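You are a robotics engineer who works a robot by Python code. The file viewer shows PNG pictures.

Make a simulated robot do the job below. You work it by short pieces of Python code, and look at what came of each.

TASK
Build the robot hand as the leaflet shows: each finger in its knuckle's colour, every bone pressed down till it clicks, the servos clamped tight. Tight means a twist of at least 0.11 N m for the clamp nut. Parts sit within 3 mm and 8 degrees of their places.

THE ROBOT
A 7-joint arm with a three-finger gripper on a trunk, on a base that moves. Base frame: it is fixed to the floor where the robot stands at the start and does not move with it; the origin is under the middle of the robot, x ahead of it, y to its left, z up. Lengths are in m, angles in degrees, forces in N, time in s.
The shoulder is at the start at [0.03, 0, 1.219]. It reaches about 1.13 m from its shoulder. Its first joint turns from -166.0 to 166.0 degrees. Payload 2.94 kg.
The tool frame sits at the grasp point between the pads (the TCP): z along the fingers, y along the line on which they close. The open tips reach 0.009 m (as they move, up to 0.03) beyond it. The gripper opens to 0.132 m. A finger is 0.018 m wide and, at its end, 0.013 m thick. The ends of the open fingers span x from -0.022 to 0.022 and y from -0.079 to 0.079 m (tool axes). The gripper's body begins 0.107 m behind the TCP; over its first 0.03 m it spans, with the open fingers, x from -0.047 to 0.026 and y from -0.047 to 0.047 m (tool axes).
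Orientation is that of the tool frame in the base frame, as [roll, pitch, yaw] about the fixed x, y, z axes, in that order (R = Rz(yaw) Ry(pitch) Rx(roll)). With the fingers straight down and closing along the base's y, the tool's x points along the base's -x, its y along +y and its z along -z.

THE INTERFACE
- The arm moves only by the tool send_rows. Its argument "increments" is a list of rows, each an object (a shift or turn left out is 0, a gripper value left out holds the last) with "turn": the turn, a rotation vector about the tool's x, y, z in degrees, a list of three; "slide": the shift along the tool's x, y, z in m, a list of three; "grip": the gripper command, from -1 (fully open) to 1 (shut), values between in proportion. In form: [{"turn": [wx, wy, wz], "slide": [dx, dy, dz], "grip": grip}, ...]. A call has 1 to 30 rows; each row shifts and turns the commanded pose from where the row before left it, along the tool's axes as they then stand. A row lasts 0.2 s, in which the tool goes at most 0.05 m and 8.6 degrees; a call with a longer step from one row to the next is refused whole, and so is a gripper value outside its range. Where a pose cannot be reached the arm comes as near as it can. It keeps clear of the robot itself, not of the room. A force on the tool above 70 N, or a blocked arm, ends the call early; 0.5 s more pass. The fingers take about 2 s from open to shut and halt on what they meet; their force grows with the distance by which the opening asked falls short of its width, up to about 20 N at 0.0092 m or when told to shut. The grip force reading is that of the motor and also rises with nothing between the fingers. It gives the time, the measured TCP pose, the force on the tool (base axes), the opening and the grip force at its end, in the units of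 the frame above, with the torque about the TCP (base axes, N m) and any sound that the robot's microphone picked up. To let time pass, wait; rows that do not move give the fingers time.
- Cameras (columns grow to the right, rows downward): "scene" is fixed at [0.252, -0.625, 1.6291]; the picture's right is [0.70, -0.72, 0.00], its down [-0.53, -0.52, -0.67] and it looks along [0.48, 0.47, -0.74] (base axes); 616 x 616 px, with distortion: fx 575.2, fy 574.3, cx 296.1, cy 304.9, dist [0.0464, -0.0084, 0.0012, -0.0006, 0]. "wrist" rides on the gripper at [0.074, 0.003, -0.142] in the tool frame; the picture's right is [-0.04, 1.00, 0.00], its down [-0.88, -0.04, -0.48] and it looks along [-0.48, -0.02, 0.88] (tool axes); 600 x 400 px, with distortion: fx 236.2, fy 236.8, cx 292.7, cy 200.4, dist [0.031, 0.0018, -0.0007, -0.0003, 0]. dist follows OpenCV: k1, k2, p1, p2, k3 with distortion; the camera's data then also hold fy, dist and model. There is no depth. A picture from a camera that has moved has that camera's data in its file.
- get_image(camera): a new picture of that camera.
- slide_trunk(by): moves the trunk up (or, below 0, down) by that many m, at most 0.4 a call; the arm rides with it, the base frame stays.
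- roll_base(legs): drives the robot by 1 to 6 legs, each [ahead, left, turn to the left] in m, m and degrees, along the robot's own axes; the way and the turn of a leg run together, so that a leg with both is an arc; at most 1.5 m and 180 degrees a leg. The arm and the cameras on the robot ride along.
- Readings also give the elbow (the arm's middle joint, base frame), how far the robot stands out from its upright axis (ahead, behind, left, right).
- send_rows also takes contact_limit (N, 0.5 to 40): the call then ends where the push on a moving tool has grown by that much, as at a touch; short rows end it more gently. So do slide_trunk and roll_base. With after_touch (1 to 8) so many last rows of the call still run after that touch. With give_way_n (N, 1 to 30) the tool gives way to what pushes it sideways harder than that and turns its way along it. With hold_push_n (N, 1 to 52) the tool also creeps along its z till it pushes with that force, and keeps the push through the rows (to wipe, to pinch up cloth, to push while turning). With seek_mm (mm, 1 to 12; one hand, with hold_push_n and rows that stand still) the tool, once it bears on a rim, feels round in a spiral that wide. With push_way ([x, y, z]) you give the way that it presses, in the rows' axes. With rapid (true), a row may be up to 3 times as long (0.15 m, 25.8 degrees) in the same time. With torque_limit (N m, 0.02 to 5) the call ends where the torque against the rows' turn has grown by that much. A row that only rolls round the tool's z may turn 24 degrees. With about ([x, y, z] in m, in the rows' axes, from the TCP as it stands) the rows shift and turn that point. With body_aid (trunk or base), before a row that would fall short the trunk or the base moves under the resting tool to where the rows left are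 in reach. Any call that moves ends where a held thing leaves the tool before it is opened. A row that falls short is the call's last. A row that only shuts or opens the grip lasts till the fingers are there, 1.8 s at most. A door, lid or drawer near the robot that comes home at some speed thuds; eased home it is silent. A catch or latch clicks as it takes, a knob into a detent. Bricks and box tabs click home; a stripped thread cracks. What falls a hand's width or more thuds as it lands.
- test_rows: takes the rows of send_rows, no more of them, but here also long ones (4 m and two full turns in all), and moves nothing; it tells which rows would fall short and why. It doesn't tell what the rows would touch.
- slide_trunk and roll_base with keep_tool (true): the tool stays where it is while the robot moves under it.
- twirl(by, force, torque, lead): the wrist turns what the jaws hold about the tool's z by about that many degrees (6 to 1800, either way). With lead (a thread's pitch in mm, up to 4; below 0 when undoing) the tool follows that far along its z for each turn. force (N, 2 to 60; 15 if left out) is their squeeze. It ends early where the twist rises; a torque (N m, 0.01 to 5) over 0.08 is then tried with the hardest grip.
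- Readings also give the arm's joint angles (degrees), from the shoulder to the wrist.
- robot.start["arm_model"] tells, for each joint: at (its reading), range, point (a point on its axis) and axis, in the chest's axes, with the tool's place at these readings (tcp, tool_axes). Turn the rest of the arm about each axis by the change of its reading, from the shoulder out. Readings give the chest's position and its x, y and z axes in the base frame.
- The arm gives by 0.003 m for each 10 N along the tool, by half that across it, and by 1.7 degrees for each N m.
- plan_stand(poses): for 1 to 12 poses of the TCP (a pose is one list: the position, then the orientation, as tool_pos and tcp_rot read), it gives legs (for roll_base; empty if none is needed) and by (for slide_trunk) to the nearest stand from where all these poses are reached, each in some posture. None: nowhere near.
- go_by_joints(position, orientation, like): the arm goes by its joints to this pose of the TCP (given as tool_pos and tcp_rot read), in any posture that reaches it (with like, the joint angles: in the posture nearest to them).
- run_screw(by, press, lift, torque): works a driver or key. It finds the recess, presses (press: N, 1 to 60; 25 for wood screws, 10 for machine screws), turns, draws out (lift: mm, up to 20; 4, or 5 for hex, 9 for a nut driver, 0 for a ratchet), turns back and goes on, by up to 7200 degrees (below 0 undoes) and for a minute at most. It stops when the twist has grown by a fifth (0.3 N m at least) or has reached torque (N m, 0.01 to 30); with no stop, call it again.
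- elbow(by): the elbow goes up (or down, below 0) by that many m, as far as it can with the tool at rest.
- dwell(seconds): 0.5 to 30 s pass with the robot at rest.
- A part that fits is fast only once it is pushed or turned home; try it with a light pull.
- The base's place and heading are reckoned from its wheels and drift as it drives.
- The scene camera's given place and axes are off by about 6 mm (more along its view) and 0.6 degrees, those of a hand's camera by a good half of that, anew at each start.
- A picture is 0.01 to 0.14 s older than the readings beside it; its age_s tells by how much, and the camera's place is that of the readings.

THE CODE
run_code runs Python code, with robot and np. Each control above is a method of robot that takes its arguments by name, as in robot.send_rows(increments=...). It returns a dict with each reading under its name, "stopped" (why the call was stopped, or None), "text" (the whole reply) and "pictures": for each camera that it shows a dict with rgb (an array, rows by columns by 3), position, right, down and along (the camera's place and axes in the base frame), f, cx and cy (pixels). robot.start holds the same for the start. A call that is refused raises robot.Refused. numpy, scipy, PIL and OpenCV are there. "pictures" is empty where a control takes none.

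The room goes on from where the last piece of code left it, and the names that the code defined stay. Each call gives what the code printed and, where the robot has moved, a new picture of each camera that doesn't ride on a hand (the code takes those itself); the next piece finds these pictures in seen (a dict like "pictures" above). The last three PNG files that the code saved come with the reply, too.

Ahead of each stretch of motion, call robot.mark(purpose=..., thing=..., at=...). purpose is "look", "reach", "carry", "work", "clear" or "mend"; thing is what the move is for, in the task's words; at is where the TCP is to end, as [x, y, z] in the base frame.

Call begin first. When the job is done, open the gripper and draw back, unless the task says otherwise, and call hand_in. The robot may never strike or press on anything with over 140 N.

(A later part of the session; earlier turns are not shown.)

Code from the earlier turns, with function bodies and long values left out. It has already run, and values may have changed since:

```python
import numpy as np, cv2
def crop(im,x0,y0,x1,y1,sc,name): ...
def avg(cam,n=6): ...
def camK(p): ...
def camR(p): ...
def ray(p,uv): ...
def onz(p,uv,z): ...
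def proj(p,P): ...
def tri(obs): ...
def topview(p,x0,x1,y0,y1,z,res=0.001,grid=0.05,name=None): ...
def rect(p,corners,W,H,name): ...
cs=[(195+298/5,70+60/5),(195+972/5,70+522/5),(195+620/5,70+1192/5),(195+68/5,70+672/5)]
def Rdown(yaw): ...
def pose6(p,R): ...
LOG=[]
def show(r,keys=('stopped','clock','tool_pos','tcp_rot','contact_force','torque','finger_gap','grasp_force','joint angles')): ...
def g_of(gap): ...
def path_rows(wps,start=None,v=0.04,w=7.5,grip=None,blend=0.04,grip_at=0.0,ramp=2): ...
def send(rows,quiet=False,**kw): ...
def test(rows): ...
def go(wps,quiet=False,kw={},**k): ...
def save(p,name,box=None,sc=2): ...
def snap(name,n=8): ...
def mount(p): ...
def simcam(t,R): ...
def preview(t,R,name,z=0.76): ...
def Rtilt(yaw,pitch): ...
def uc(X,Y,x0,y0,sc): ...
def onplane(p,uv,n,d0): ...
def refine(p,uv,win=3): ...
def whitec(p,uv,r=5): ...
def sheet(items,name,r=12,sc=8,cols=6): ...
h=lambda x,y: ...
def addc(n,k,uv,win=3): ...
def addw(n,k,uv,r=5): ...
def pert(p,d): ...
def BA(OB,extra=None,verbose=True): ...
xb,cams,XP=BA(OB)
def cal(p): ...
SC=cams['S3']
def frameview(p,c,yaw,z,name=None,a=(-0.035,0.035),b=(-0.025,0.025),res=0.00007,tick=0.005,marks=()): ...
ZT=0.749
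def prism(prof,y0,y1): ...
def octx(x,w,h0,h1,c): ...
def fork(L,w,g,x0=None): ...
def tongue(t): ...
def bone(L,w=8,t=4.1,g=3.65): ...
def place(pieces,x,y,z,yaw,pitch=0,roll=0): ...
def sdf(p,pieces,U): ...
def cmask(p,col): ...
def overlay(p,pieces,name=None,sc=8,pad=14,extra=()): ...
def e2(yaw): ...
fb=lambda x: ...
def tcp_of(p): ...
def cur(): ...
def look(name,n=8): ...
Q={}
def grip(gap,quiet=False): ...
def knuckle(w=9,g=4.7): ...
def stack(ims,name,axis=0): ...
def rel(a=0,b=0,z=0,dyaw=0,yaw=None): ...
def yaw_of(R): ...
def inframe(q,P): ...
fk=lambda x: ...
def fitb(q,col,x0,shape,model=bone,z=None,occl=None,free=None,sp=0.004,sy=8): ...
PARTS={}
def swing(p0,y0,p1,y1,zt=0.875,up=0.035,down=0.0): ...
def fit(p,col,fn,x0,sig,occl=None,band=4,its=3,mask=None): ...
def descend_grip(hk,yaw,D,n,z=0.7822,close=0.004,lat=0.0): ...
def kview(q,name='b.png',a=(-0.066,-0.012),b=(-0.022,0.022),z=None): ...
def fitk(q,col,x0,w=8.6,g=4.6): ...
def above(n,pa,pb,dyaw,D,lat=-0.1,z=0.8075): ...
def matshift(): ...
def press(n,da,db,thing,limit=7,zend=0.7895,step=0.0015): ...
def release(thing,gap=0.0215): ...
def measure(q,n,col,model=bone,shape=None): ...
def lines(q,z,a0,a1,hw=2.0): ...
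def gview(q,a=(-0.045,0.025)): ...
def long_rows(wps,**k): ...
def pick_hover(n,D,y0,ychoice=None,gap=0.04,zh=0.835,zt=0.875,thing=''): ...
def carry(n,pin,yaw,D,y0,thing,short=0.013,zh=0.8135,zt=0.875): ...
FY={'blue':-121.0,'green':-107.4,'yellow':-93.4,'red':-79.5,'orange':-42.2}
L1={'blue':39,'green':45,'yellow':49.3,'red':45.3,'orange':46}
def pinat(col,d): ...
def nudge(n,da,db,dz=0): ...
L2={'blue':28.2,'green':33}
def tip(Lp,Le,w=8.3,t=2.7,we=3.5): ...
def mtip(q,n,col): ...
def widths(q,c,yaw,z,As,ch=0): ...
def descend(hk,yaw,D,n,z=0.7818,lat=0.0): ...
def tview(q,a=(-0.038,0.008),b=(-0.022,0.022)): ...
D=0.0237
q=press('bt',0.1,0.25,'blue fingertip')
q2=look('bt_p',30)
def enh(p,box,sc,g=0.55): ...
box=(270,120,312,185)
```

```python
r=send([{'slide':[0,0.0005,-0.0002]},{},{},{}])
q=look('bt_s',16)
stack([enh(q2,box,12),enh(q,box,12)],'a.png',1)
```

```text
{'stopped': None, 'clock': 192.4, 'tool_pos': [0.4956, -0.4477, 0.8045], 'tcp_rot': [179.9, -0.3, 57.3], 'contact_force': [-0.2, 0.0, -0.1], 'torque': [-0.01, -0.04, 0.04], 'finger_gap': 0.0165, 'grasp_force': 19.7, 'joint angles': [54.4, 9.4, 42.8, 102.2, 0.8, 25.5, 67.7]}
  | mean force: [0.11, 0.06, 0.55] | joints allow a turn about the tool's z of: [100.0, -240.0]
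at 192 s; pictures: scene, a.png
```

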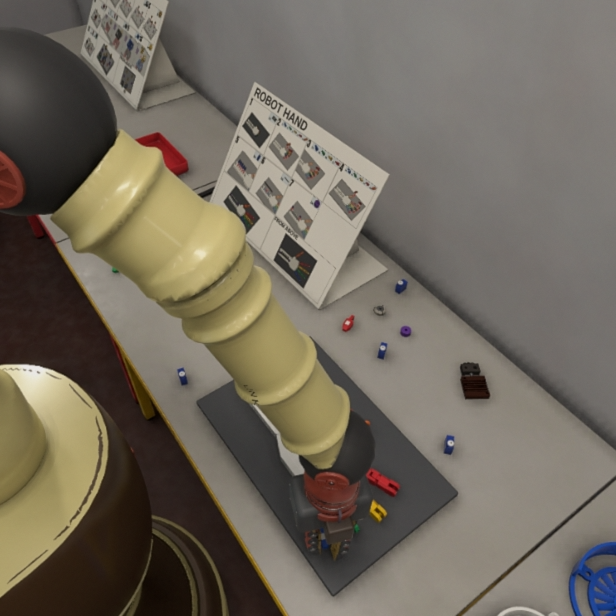

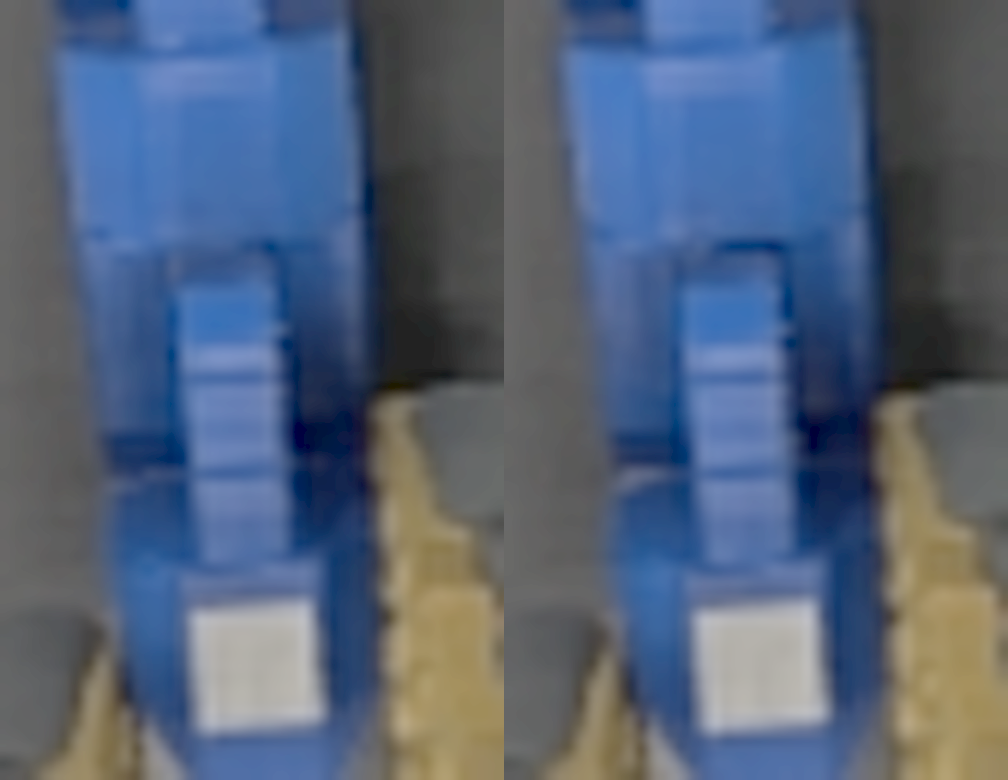

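```python
def bgshift(qa,qb,box):
    x0,y0,x1,y1=box
    a=cv2.cvtColor(qa['rgb'],cv2.COLOR_RGB2GRAY).astype(np.float32); b=cv2.cvtColor(qb['rgb'],cv2.COLOR_RGB2GRAY).astype(np.float32)
    w=np.array([[1,0,x0],[0,1,y0]],np.float32)
    cc,w=cv2.findTransformECC(a[y0:y1,x0:x1],b,w,cv2.MOTION_TRANSLATION,(3,100,1e-6),None,3)
    return np.round(w[:,2]-[x0,y0],2)
print(bgshift(q2,q,(270,105,310,135)),bgshift(q2,q,(280,162,302,185)))
q3=q
r=send([{'slide':[0,0.0007,0]},{},{},{}])
q=look('bt_s2',16)
print(bgshift(q2,q,(270,105,310,135)),bgshift(q2,q,(280,162,302,185)))
stack([enh(q3,box,12),enh(q,box,12)],'a.png',1)
```

```text
[ 0.18 -0.19] [-0.06  0.  ]
{'stopped': None, 'clock': 193.3, 'tool_pos': [0.497, -0.4484, 0.8043], 'tcp_rot': [-180.0, -0.3, 57.3], 'contact_force': [0.0, 1.1, -0.4], 'torque': [0.03, -0.01, 0.02], 'finger_gap': 0.0165, 'grasp_force': 19.7, 'joint angles': [54.3, 9.5, 42.7, 102.1, 0.8, 25.7, 67.8]}
  | mean force: [-0.41, 0.22, 0.08] | joints allow a turn about the tool's z of: [100.0, -240.0]
[-0.88 -0.45] [-0.07  0.03]
at 193 s; pictures: scene, a.png
```

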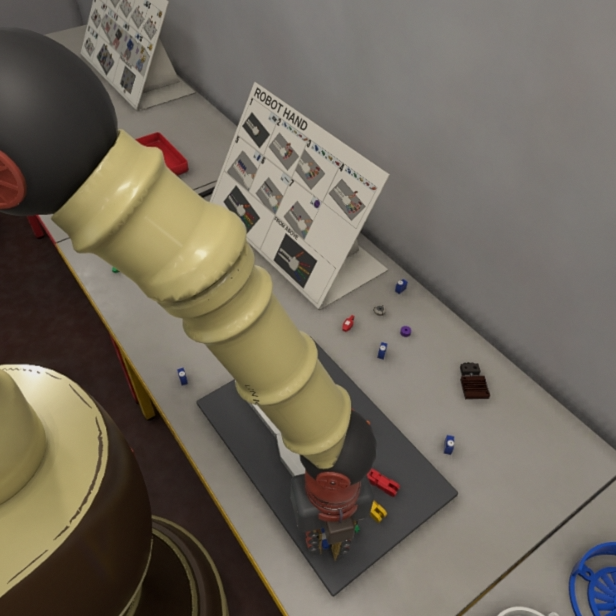

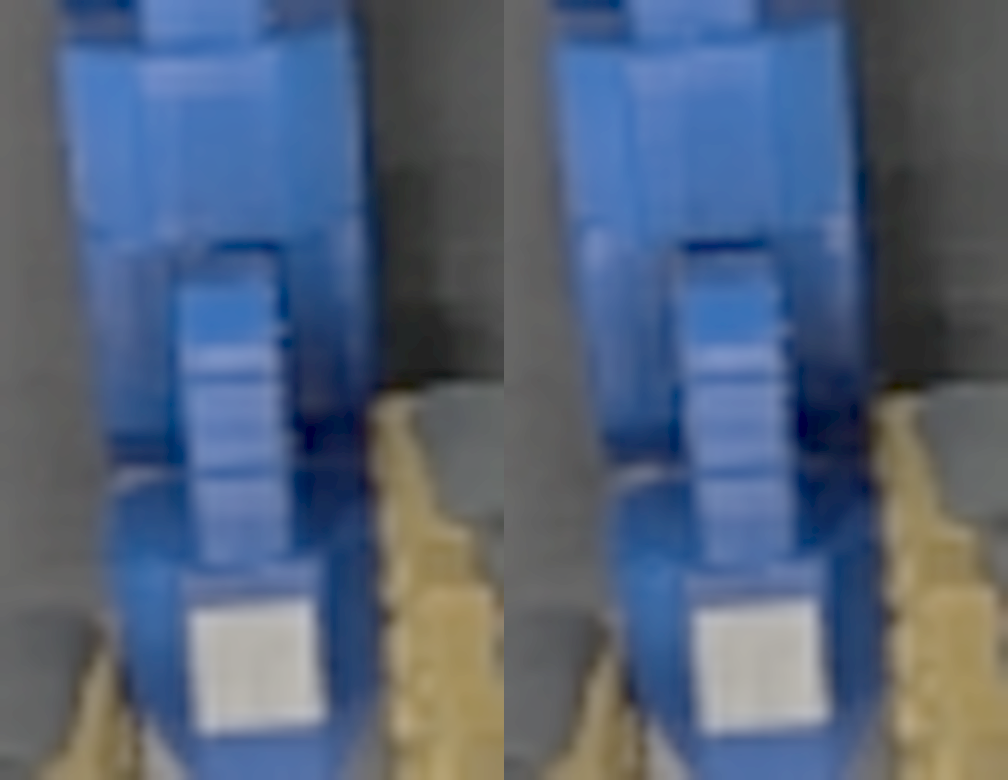

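```python
q=press('bt',0.0,0.0,'blue fingertip',step=0.0012); print(q['tcp'][0])
kview(q,a=(-0.045,0.005),b=(-0.02,0.02));
```

```text
stopped in row 13: [0.4961, -0.4486, 0.7942] [-180.0, -0.2, 57.2] [-0.9, 0.8, -0.4] [-0.05, 0.07, -0.05] 0.0165 ['heard: snap']
[ 0.4966 -0.4484  0.7942]
at 196 s; pictures: scene, b.png
```

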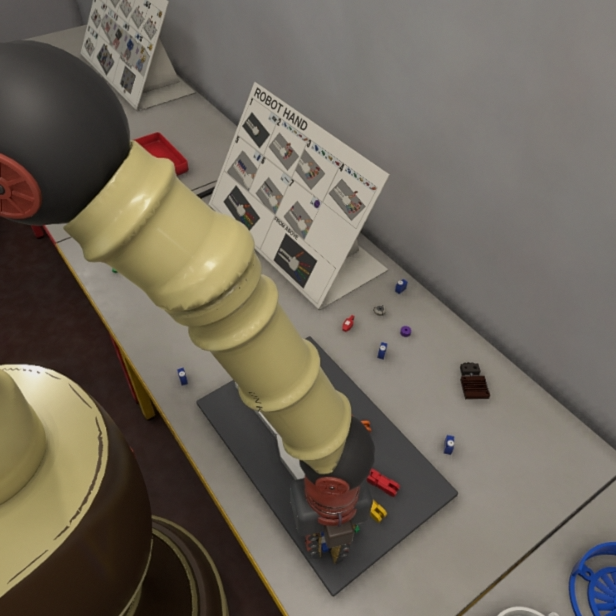

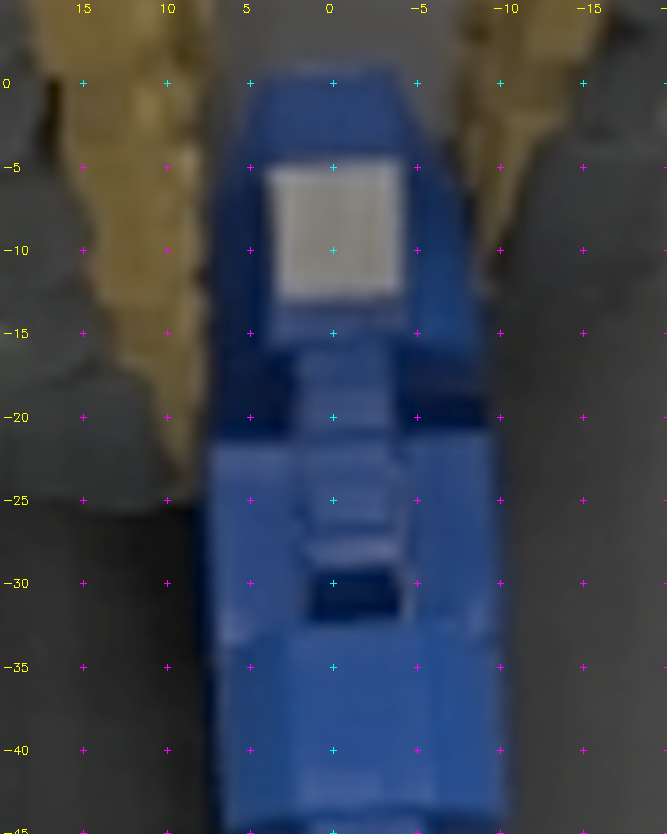

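```python
release('blue fingertip',0.023)
q=pick_hover('gt',0.027,-122.7,ychoice=195,thing='green fingertip',zt=0.88,gap=0.036,zh=0.825)
PARTS['gt'][2]=195
x=mtip(q,'gt','green'); widths(q,x,x[2],ZT+0.012,[8,10,12,14,16,18,19,20,21,22,24])
```

```text
released 0.0228 [0.3, 0.5, -0.3] [0.4965, -0.448, 0.7935]
None [0.6187, 0.2588, 0.8257] [180.0, -0.1, 15.0] [-40.7, 13.9, 38.5, 95.5, -0.2, 31.6, -154.0] rows 30 {'rapid': True} err [ 2.  -1.7  0.7]
[  0.6416   0.2673 197.7431  15.8611  27.5963] 0.107 [-23.3041  -2.1726] -165.0788870173454
8 -8.35 8.45 w 16.8 c 0.05
10 -8.4 8.95 w 17.35 c 0.28
12 -8.45 8.2 w 16.65 c -0.12
14 -8.05 8.25 w 16.3 c 0.1
16 -8.15 8.1 w 16.25 c -0.02
18 -7.9 7.95 w 15.85 c 0.03
19 -7.85 7.95 w 15.8 c 0.05
20 -7.85 7.9 w 15.75 c 0.03
21 -7.4 7.5 w 14.9 c 0.05
22 -7.0 6.85 w 13.85 c -0.07
24 -5.9 6.1 w 12.0 c 0.1
at 204 s; pictures: scene, b.png
```

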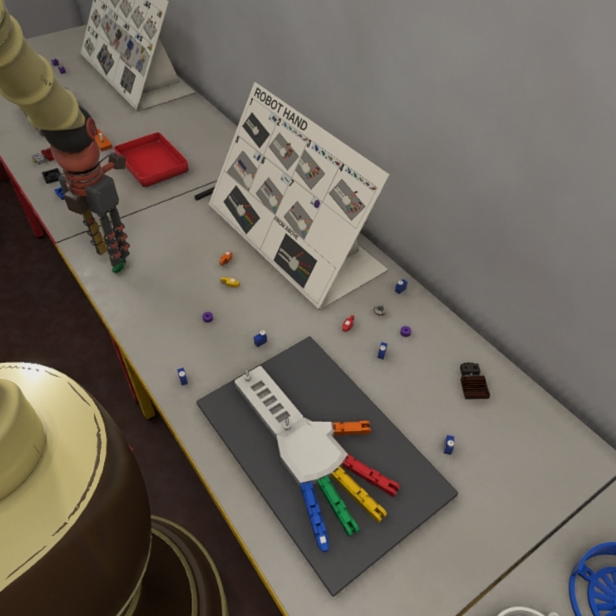

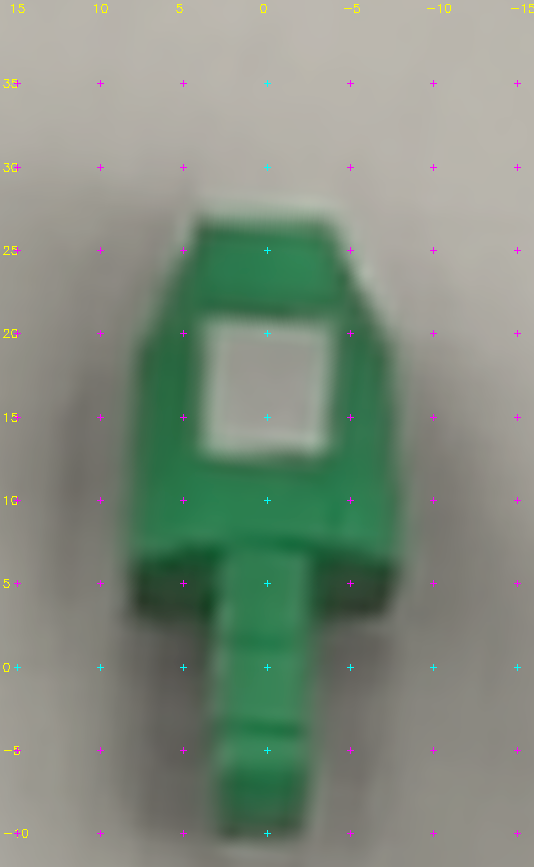

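```python
yaw=x[2]-0.6; hk=x[:2]-e2(yaw)*0.0011
q=descend_grip(hk,yaw,0.0265,'gt',z=0.7818,lat=0.0002); tview(q,a=(-0.04,0.008))
```

```text
{'stopped': None, 'clock': 206.3, 'tool_pos': [0.6168, 0.2607, 0.7816], 'tcp_rot': [179.9, 0.1, 17.2], 'contact_force': [-0.4, -0.2, 0.8], 'torque': [0.0, -0.02, -0.02], 'finger_gap': 0.0165, 'grasp_force': 19.9, 'joint angles': [-40.9, 18.0, 40.4, 93.7, -0.2, 27.8, -156.0]}
  | mean force: [0.1, -0.23, 0.02] | joints allow a turn about the tool's z of: [320.0, -10.0]
[ 0.3  0.4 -0.1]
lines [(np.float64(-35.0), np.float64(4.8)), (np.float64(-31.8), np.float64(10.6)), (np.float64(-28.9), np.float64(10.1)), (np.float64(-23.4), np.float64(9.0)), (np.float64(-20.1), np.float64(1.9)), (np.float64(-17.6), np.float64(10.8))]
at 206 s; pictures: scene, b.png
```

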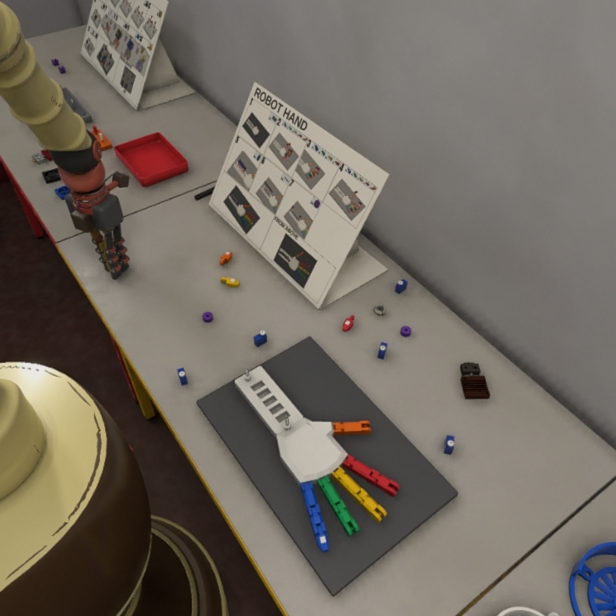

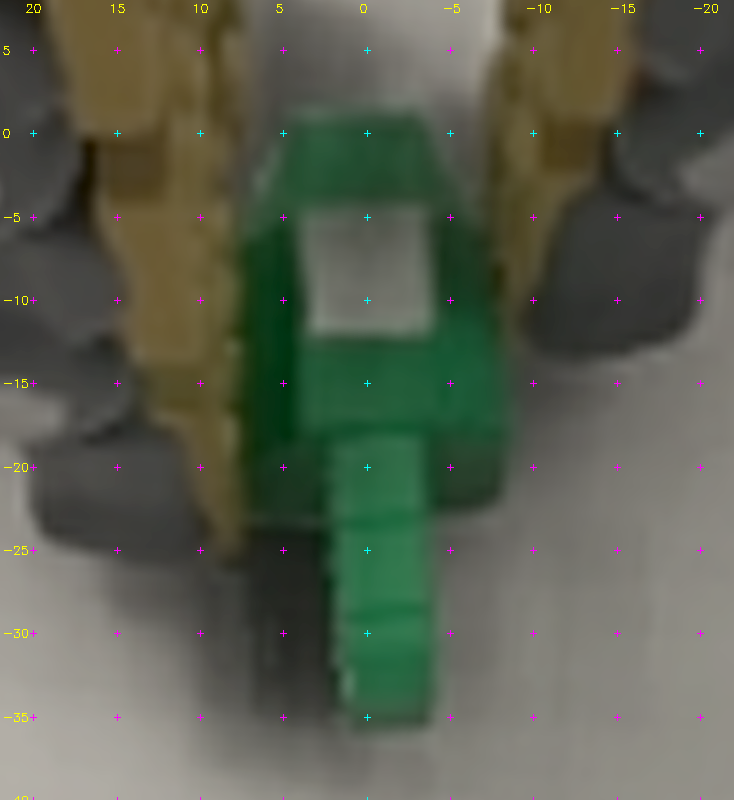

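```python
D=0.0259
q=carry('gt',pinat('green',L1['green']+L2['green']),FY['green']-2.3,D,yaw,'green fingertip',zt=0.88,zh=0.8135,short=0.013)
print(q['tcp'][0],yaw_of(q['tcp'][1])); kview(q,a=(-0.07,0.0),b=(-0.018,0.018));
```

```text
None [0.5283, -0.4945, 0.812] [179.9, -0.1, 70.1] 0.0165 [54.4, 15.3, 39.0, 95.3, 0.2, 30.1, 55.4] rows 30 {'rapid': True} err [-3.   0.6 -1.5]
[ 0.5284 -0.4952  0.8117] -109.93231411564726
at 213 s; pictures: scene, b.png
```

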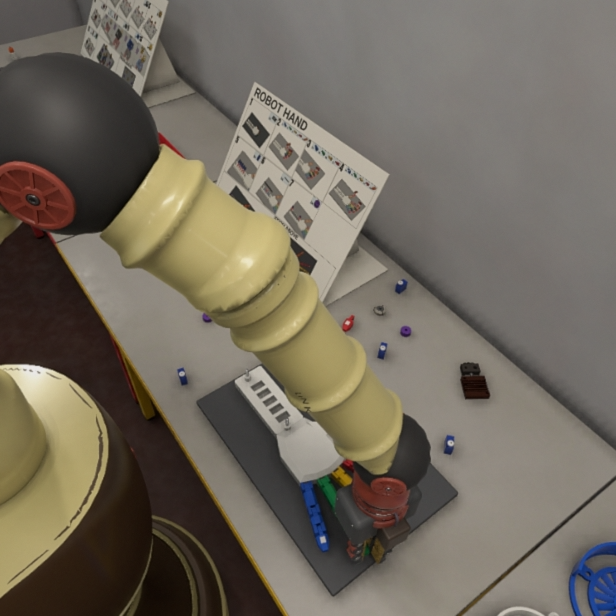

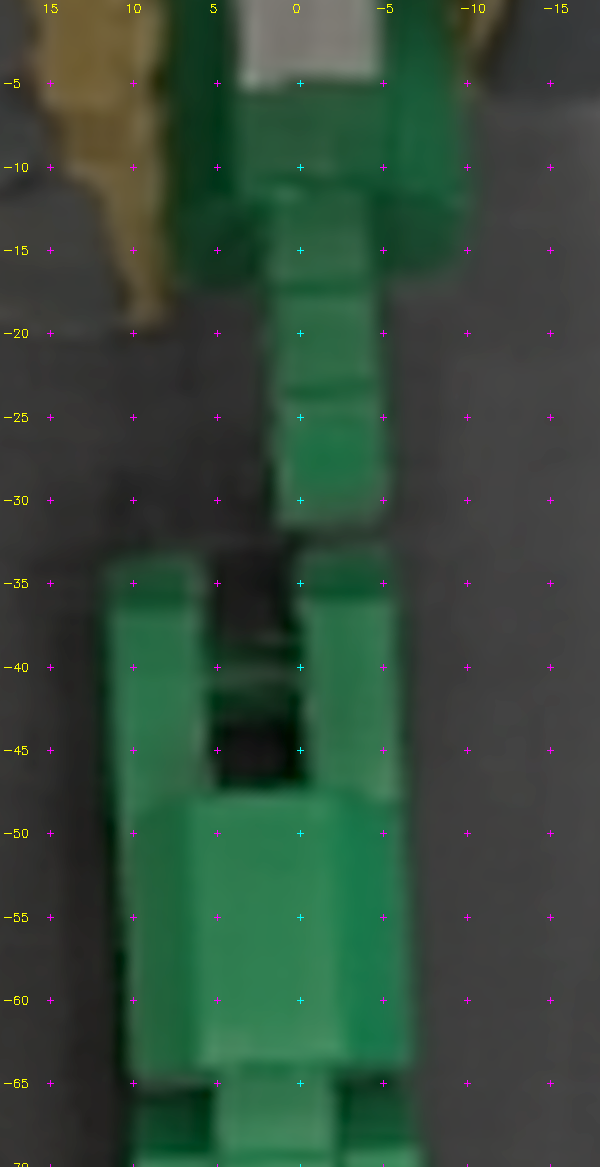

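```python
q=above('gt',-39.1,2.8,0.0,D,lat=-1.2,z=0.8085)
kview(q,a=(-0.055,-0.005),b=(-0.015,0.015));
```

```text
{'tool_pos': [0.536, -0.4842, 0.8072], 'tcp_rot': [179.9, -0.1, 70.1], 'contact_force': [0.3, 0.1, -0.4]}
  | joints allow a turn about the tool's z of: [110.0, -230.0]
err [-0.5 -0.1 -0.7]
at 215 s; pictures: scene, b.png
```

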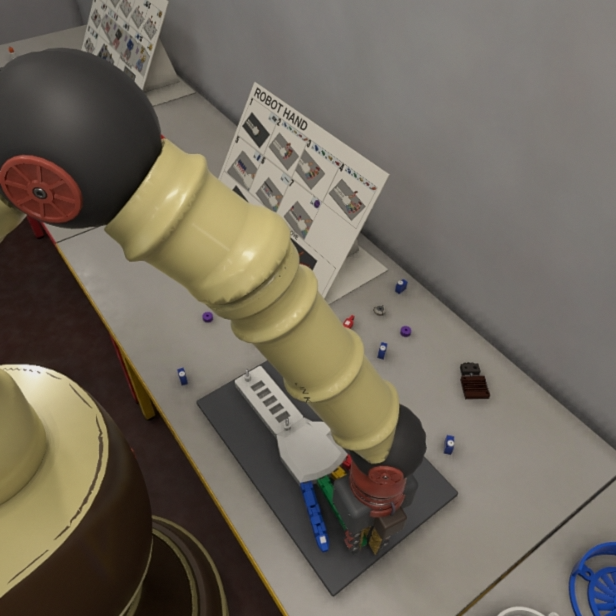

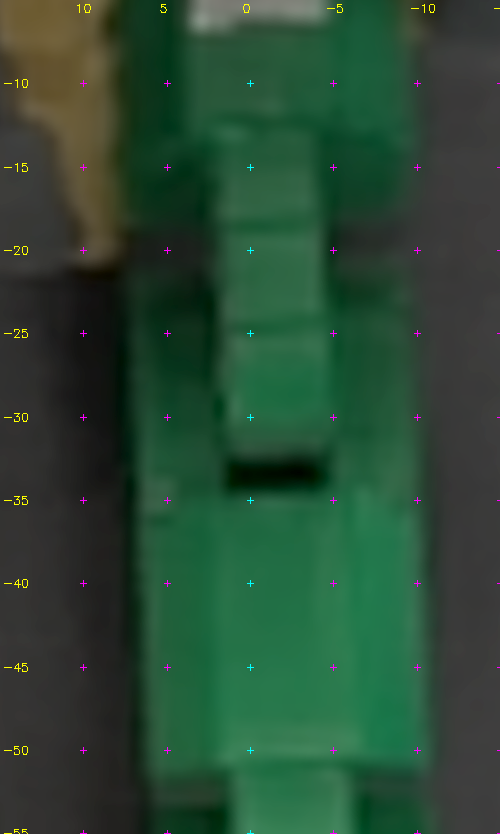

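```python
q=press('gt',0.0,0.1,'green fingertip',step=0.0013); print(q['tcp'][0])
kview(q,a=(-0.045,0.005),b=(-0.02,0.02));
```

```text
stopped in row 15: [0.5357, -0.4838, 0.7933] [179.9, -0.1, 70.2] [-1.8, 0.8, 1.1] [-0.01, 0.0, 0.02] 0.0165 ['heard: snap']
[ 0.5359 -0.4842  0.7938]
at 218 s; pictures: scene, b.png
```

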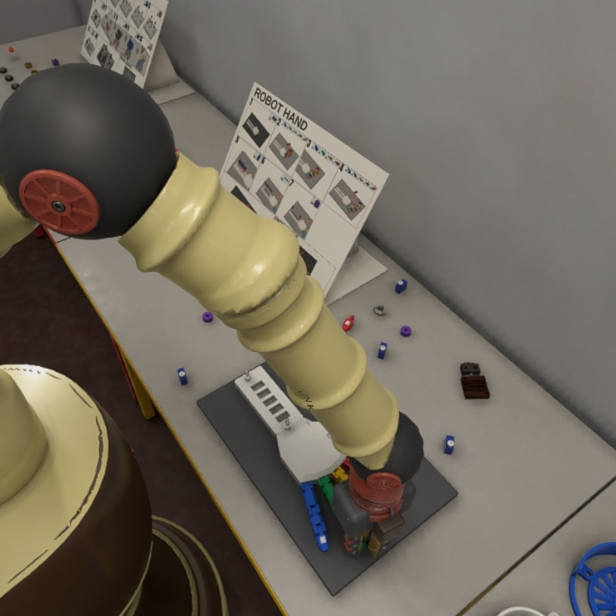

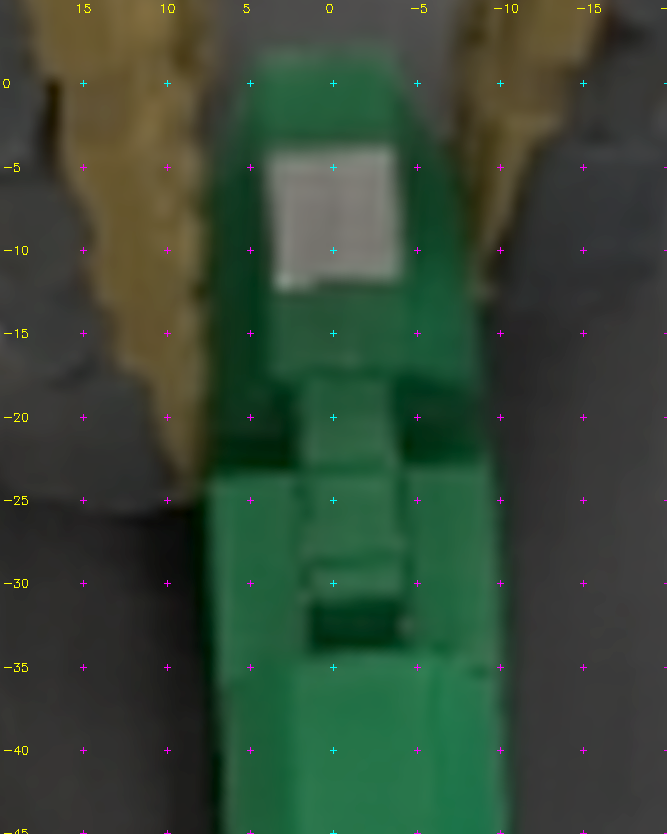

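```python
release('green fingertip',0.023)
PARTS['yt'][3:]=[22.5,31]
q=pick_hover('yt',0.028,-109.8,thing='yellow fingertip',zt=0.88,gap=0.036,zh=0.825)
x=mtip(q,'yt','yellow'); widths(q,x,x[2],ZT+0.012,[8,12,16,18,20,21,22,23,24,26])
```

```text
released 0.0234 [-0.1, 0.2, 0.5] [0.537, -0.4845, 0.7939]
None [0.7699, 0.0463, 0.826] [179.8, 0.1, 116.8] [-12.8, 18.5, 36.2, 90.2, -0.1, 34.6, 76.2] rows 16 {} err [1.6 0.9 1. ]
[  0.7561   0.0695 -59.4582  23.164   32.3997] 0.104 [-27.3093  -1.7661] -63.26176928001654
8 -8.2 9.55 w 17.75 c 0.68
12 -4.65 11.55 w 16.2 c 3.45
16 -4.65 8.95 w 13.6 c 2.15
18 -9.8 11.65 w 21.45 c 0.93
20 -10.25 11.55 w 21.8 c 0.65
21 -10.5 11.55 w 22.05 c 0.53
22 -10.45 11.4 w 21.85 c 0.48
23 -9.7 11.25 w 20.95 c 0.78
24 -9.85 9.25 w 19.1 c -0.3
26 -11.45 9.1 w 20.55 c -1.17
at 224 s; pictures: scene, b.png
```

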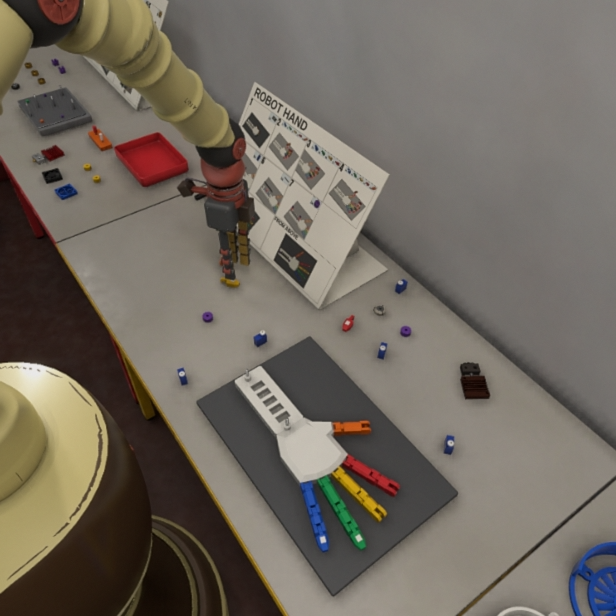

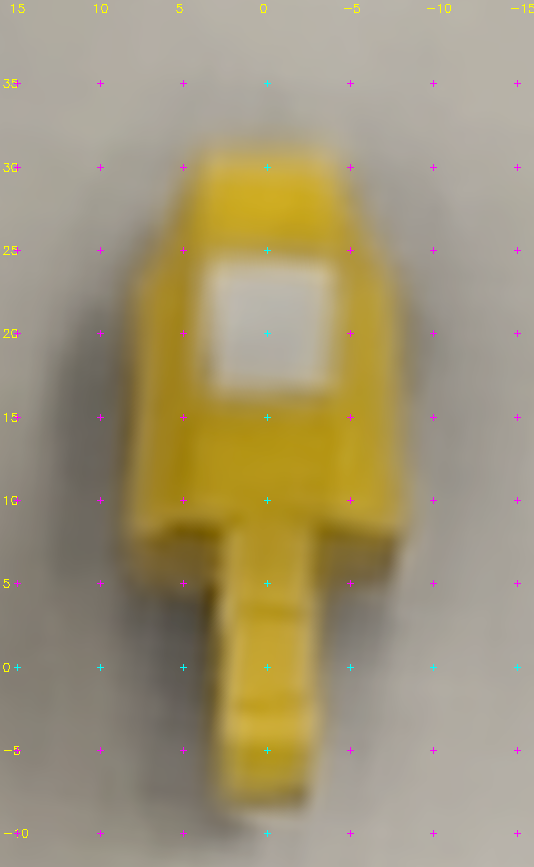

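```python
yaw=x[2]-0.5; hk=x[:2]+e2(yaw)*0.0005
q=descend_grip(hk,yaw,0.029,'yt',z=0.7818); tview(q,a=(-0.042,0.008))
```

```text
{'stopped': None, 'clock': 225.8, 'tool_pos': [0.7695, 0.0443, 0.7821], 'tcp_rot': [-179.9, 0.2, 120.0], 'contact_force': [-0.5, -1.1, 0.5], 'torque': [-0.02, 0.01, 0.0], 'finger_gap': 0.0163, 'grasp_force': 19.8, 'joint angles': [-12.6, 22.5, 37.9, 88.4, -0.3, 30.8, 72.9]}
  | mean force: [0.22, 0.26, -0.05] | joints allow a turn about the tool's z of: [100.0, -240.0]
[-1.3  0.   0.5]
lines [(np.float64(-37.9), np.float64(49.1)), (np.float64(-35.1), np.float64(5.4)), (np.float64(-31.7), np.float64(16.5)), (np.float64(-26.1), np.float64(14.5)), (np.float64(-20.1), np.float64(3.6))]
at 226 s; pictures: scene, b.png
```

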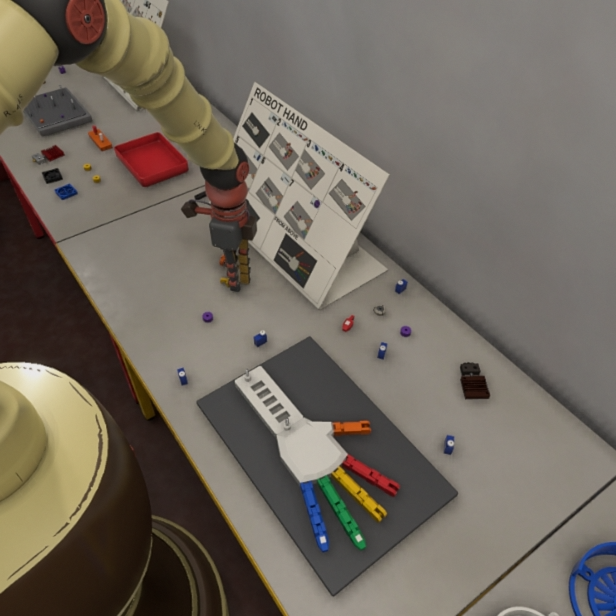

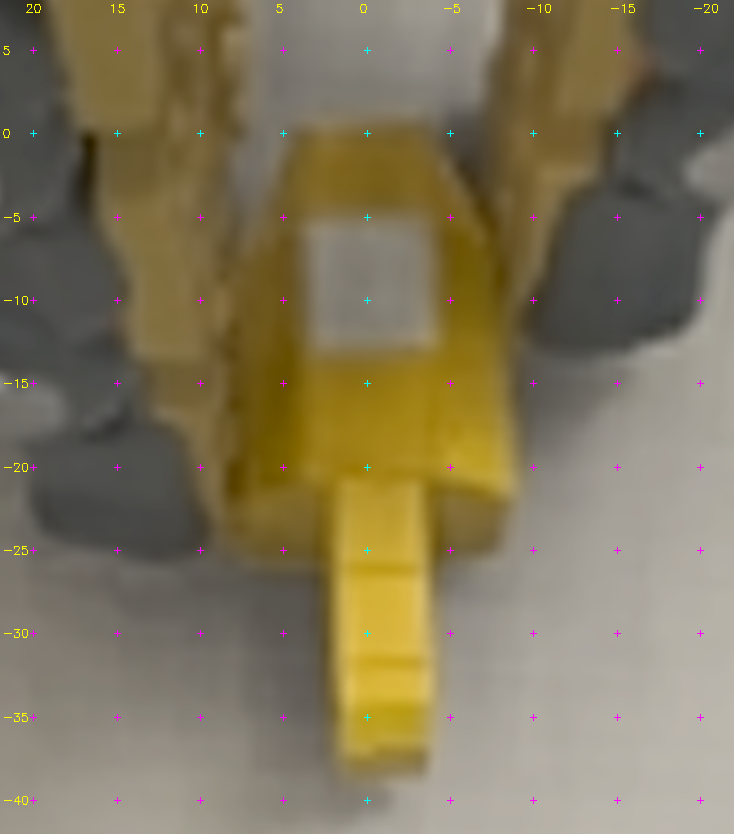

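```python
D=0.0287
q=carry('yt',pinat('yellow',L1['yellow']+L2['yellow']),FY['yellow']-1.7,D,yaw,'yellow fingertip',zt=0.88,zh=0.8135,short=0.013)
print(q['tcp'][0],yaw_of(q['tcp'][1])); kview(q,a=(-0.073,-0.003),b=(-0.018,0.018));
```

```text
None [0.5872, -0.5183, 0.8098] [-179.8, -0.3, 85.4] 0.0163 [50.9, 22.0, 35.9, 87.1, 0.2, 35.2, 43.7] rows 17 {} err [ 1.7 -0.6 -3.7]
[ 0.5874 -0.5186  0.8096] -94.66776467965721
at 230 s; pictures: scene, b.png
```

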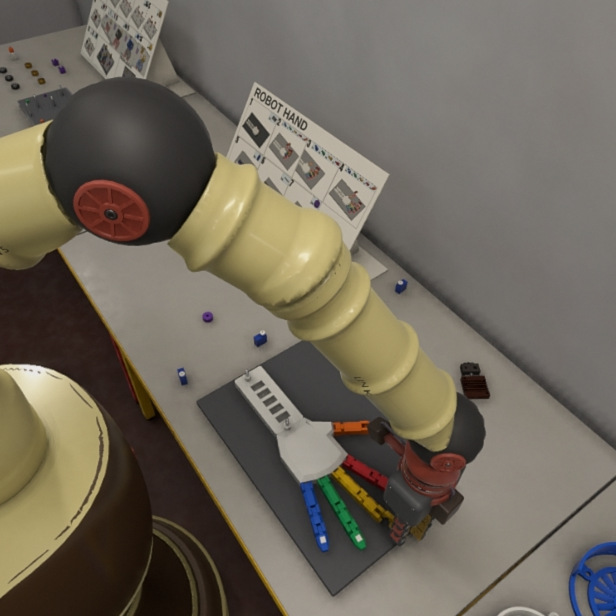

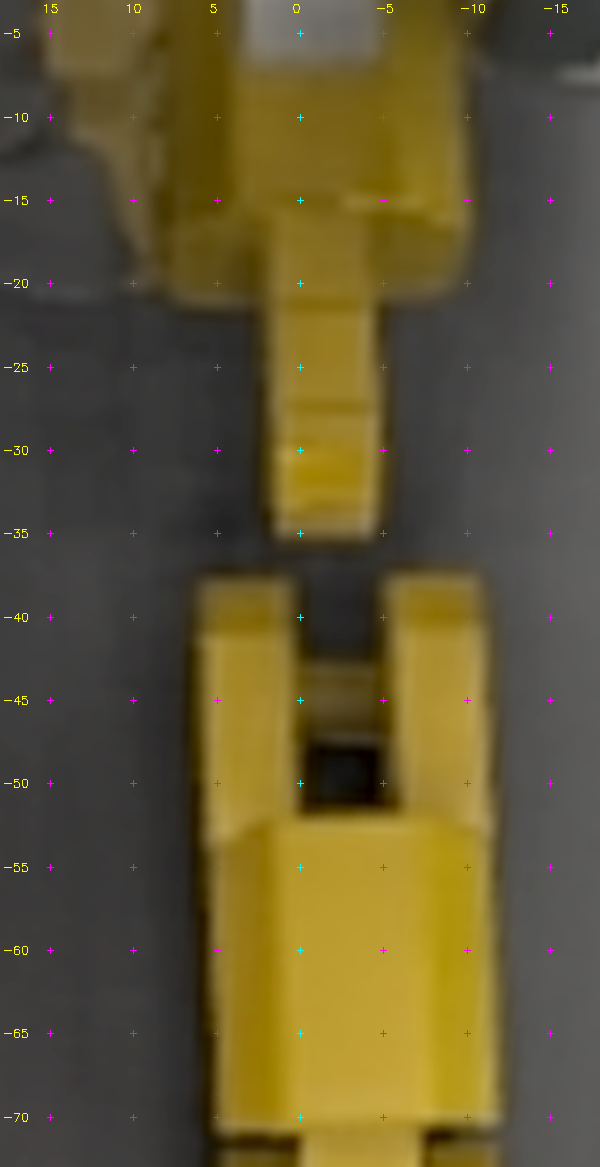

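```python
q=above('yt',-43.5,-2.7,0.0,D,lat=-1.1,z=0.8088)
kview(q,a=(-0.055,-0.008),b=(-0.015,0.015));
```

```text
{'tool_pos': [0.5878, -0.5035, 0.8093], 'tcp_rot': [179.8, 0.0, 84.8], 'contact_force': [0.3, 0.6, 0.0]}
  | joints allow a turn about the tool's z of: [120.0, -210.0]
err [ 1.9 -0.3  0.3]
at 232 s; pictures: scene, b.png
```

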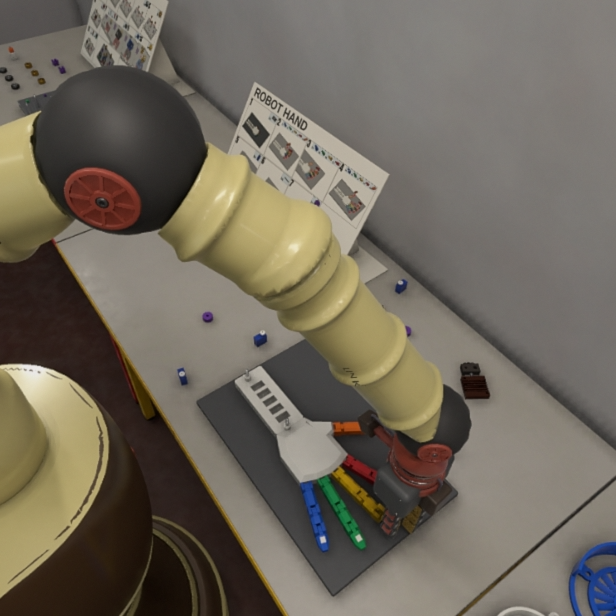

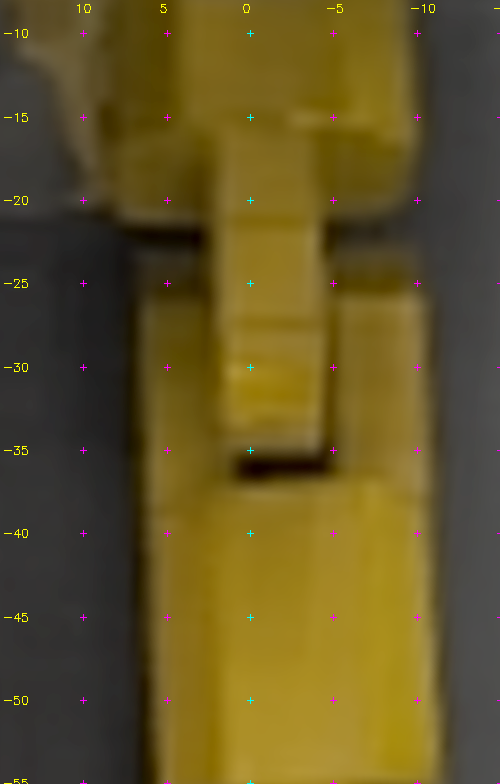

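```python
q=nudge('yt',0.15,-0.75,0.5)
kview(q,a=(-0.05,-0.015),b=(-0.015,0.015));
```

```text
[0.5878, -0.5036, 0.8094] [179.8, 0.0, 84.8] [0.8, -0.8, 0.0]
at 232 s; pictures: scene, b.png
```

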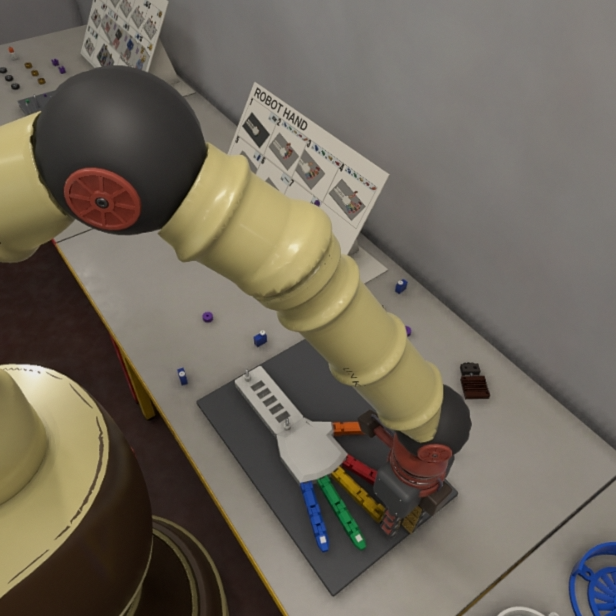

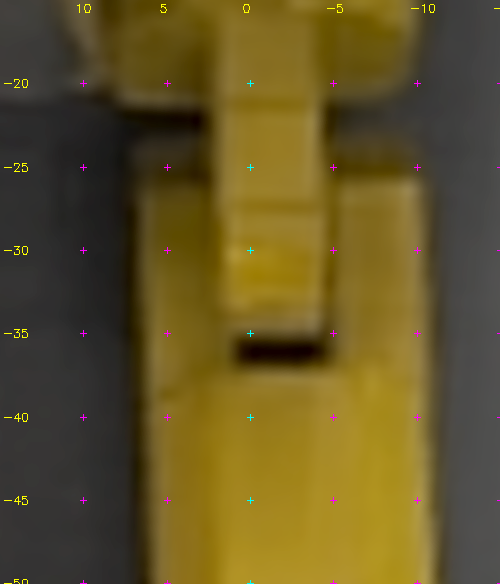

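```python
qa=q
print(bgshift(Q['yt_a'],qa,(270,95,310,128)))
q=nudge('yt',0.0,-0.55,0.3)
print(bgshift(Q['yt_a'],q,(270,95,310,128)))
kview(q,a=(-0.05,-0.015),b=(-0.015,0.015));
```

```text
[ 0.13 -0.31]
[0.5871, -0.5025, 0.809] [179.8, 0.0, 84.8] [-0.2, -0.3, -0.5]
[ 1.94 -0.53]
at 232 s; pictures: scene, b.png
```

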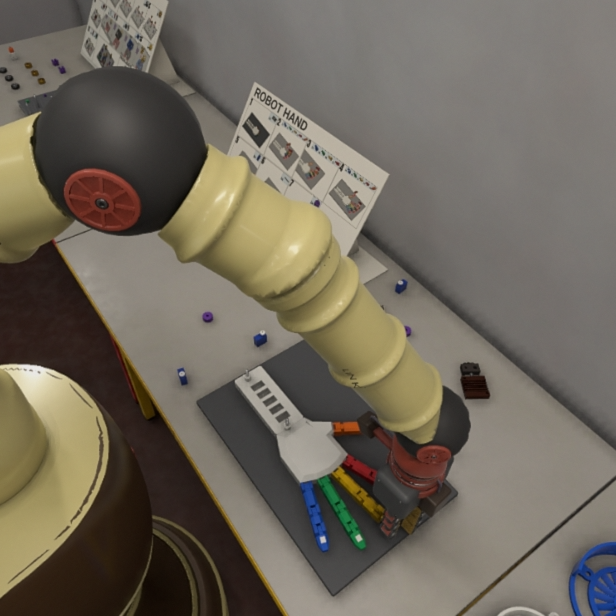

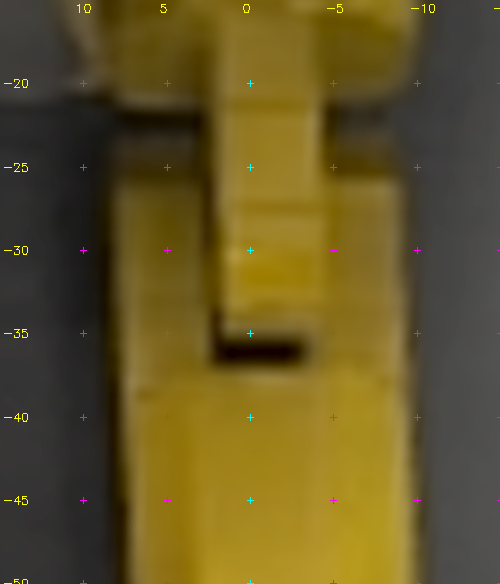

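```python
def press(n,da,db,thing,limit=7,zend=0.7895,step=0.0014):
    t,R=cur(); robot.mark(purpose='work',thing=thing,at=[float(t[0]),float(t[1]),0.793])
    k=int(np.ceil((t[2]-0.0007-zend)/step))
    rows=[{'slide':[-da/1000,db/1000,0.0001]},{'slide':[0,0,0.0006]}]+[{'slide':[0,0,step]}]*k
    r=send(rows,contact_limit=limit,quiet=True)
    print(r['stopped'] and r['stopped'][:18],r['tool_pos'],r['tcp_rot'],r['contact_force'],r['torque'],r['finger_gap'],[l for l in r['text'].split('\n') if 'heard' in l])
    return look(n+'_p')
def nudge(n,da,db,dz=0):
    r=send([{'slide':[-da/1000,db/1000,dz/1000]},{},{}],True); print(r['tool_pos'],r['tcp_rot'],r['contact_force']); return look(n+'_n')
def above(n,pa,pb,dyaw,D,lat=-0.1,z=0.8075):
    t,R=cur(); yw=yaw_of(R); pin=t[:2]+(e2(yw)*pa+e2(yw+90)*pb)/1000; y2=yw+dyaw
    tgt=(np.r_[pin+e2(y2)*D-e2(y2+90)*lat/1000,z],Rdown(y2))
    r=send(path_rows([tgt],v=0.01)+[{},{}],True); print(r['stopped'],r['tool_pos'],r['tcp_rot'],r['contact_force'])
    q=look(n+'_a'); print('err',np.round((q['tcp'][0]-tgt[0])*1000,1)); return q
q=press('yt',0.0,0.58,'yellow fingertip'); print(q['tcp'][0])
kview(q,a=(-0.045,0.005),b=(-0.02,0.02));
```

```text
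stopped in row 16: [0.5873, -0.5044, 0.7932] [179.8, 0.0, 84.8] [-0.8, 0.2, 1.2] [-0.03, -0.01, -0.03] 0.0163 ['heard: snap']
[ 0.5879 -0.5045  0.7937]
at 236 s; pictures: scene, b.png
```

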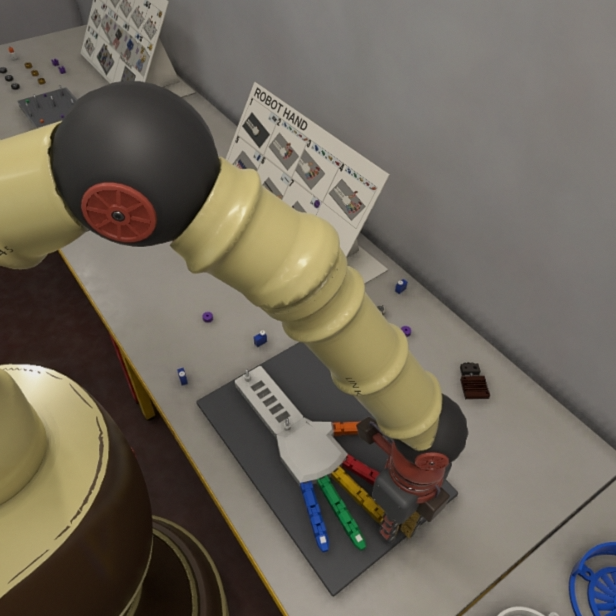

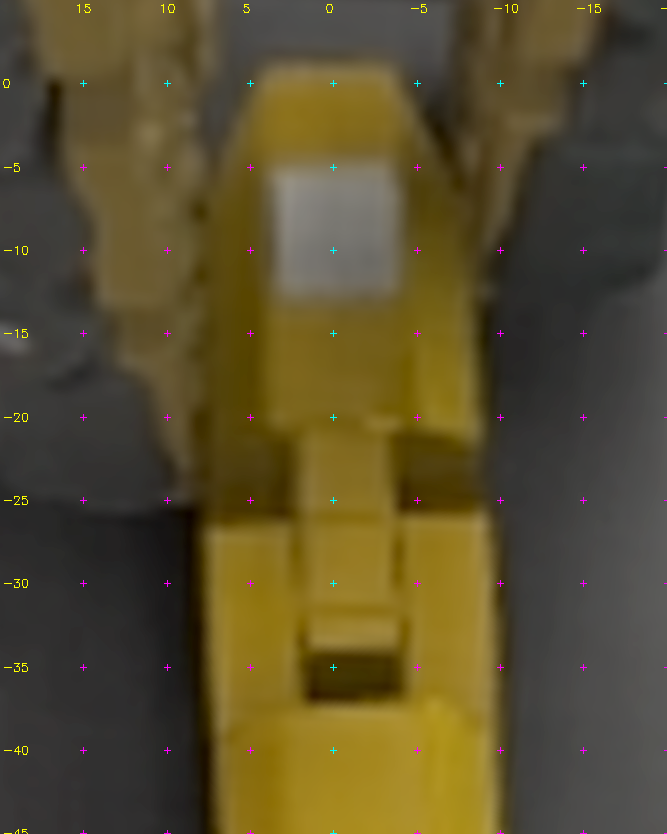

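```python
PARTS['rt'][3:]=[20,29]
for k in ('bt_h','bt_g'):
    try: xr=mtip(Q[k],'rt','red')
    except Exception as e: print(e)
    if k=='bt_h': x_rt=xr; import shutil; shutil.copy('b.png','a.png')
# leaflet edge from calibrated points
P1,P2,P3,P4=[XP[k] for k in ('P1','P2','P3','P4')]
ex=(P1-P2)/np.linalg.norm(P1-P2); eu=(P3+P4-P1-P2); eu-=ex*(eu@ex); eu/=np.linalg.norm(eu); nl=np.cross(ex,eu)
LC=[onplane(SC,c,nl,P1@nl) for c in cs]; print(ex,eu,nl); print(np.array(LC))
def clear_leaf(t,R):
    pts=[[x,y,z] for x in (0.06,0.10) for y in (-0.02,0.022) for z in (-0.135,-0.175)]+[[x,y,z] for x in (-0.03,0.028) for y in (-0.048,0.048) for z in (-0.1,-0.16)]+[[-0.048,y,z] for y in (-0.025,0.025) for z in (-0.107,-0.16)]+[[x,y,z] for x in (-0.022,0.022) for y,z in ((-0.033,0.03),(0.033,0.03),(-0.047,-0.04),(0.047,-0.04))]+[[0.042*np.cos(a),0.042*np.sin(a),z] for a in np.arange(12)*np.pi/6 for z in (-0.18,-0.22,-0.268)]
    P=t+R.apply(pts); d=P-LC[3]; a=d@ex;b=d@eu;n=d@nl
    W=(LC[2]-LC[3])@ex;H=(LC[0]-LC[3])@eu
    return np.sqrt((a-np.clip(a,0,W))**2+(b-np.clip(b,0,H))**2+n**2).min()
for z in (0.7818,0.825,0.86):
    print(z,clear_leaf(np.r_[x_rt[:2]+e2(x_rt[2])*0.026,z],Rdown(x_rt[2])))
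```

```text
[   0.8618   -0.1885 -160.7456   21.2605   30.9913] 0.261 [  43.4084 -178.9804] 138.9687229926393
[   0.8618   -0.1879 -159.4474   21.835    31.5411] 0.275 [  56.0743 -174.6306] 134.9006032871228
[-0.1532 -0.9882 -0.0002] [ 0.4989 -0.0775  0.8632] [-0.853   0.1321  0.5048]
[[ 1.0504  0.265   1.0115]
 [ 0.9868 -0.1497  1.0126]
 [ 0.8383 -0.1269  0.7557]
 [ 0.9012  0.2875  0.7535]]
0.7818 0.006809385196760845
0.825 0.027138470525852762
0.86 0.039526192733640504
at 236 s; pictures: a.png, b.png
```

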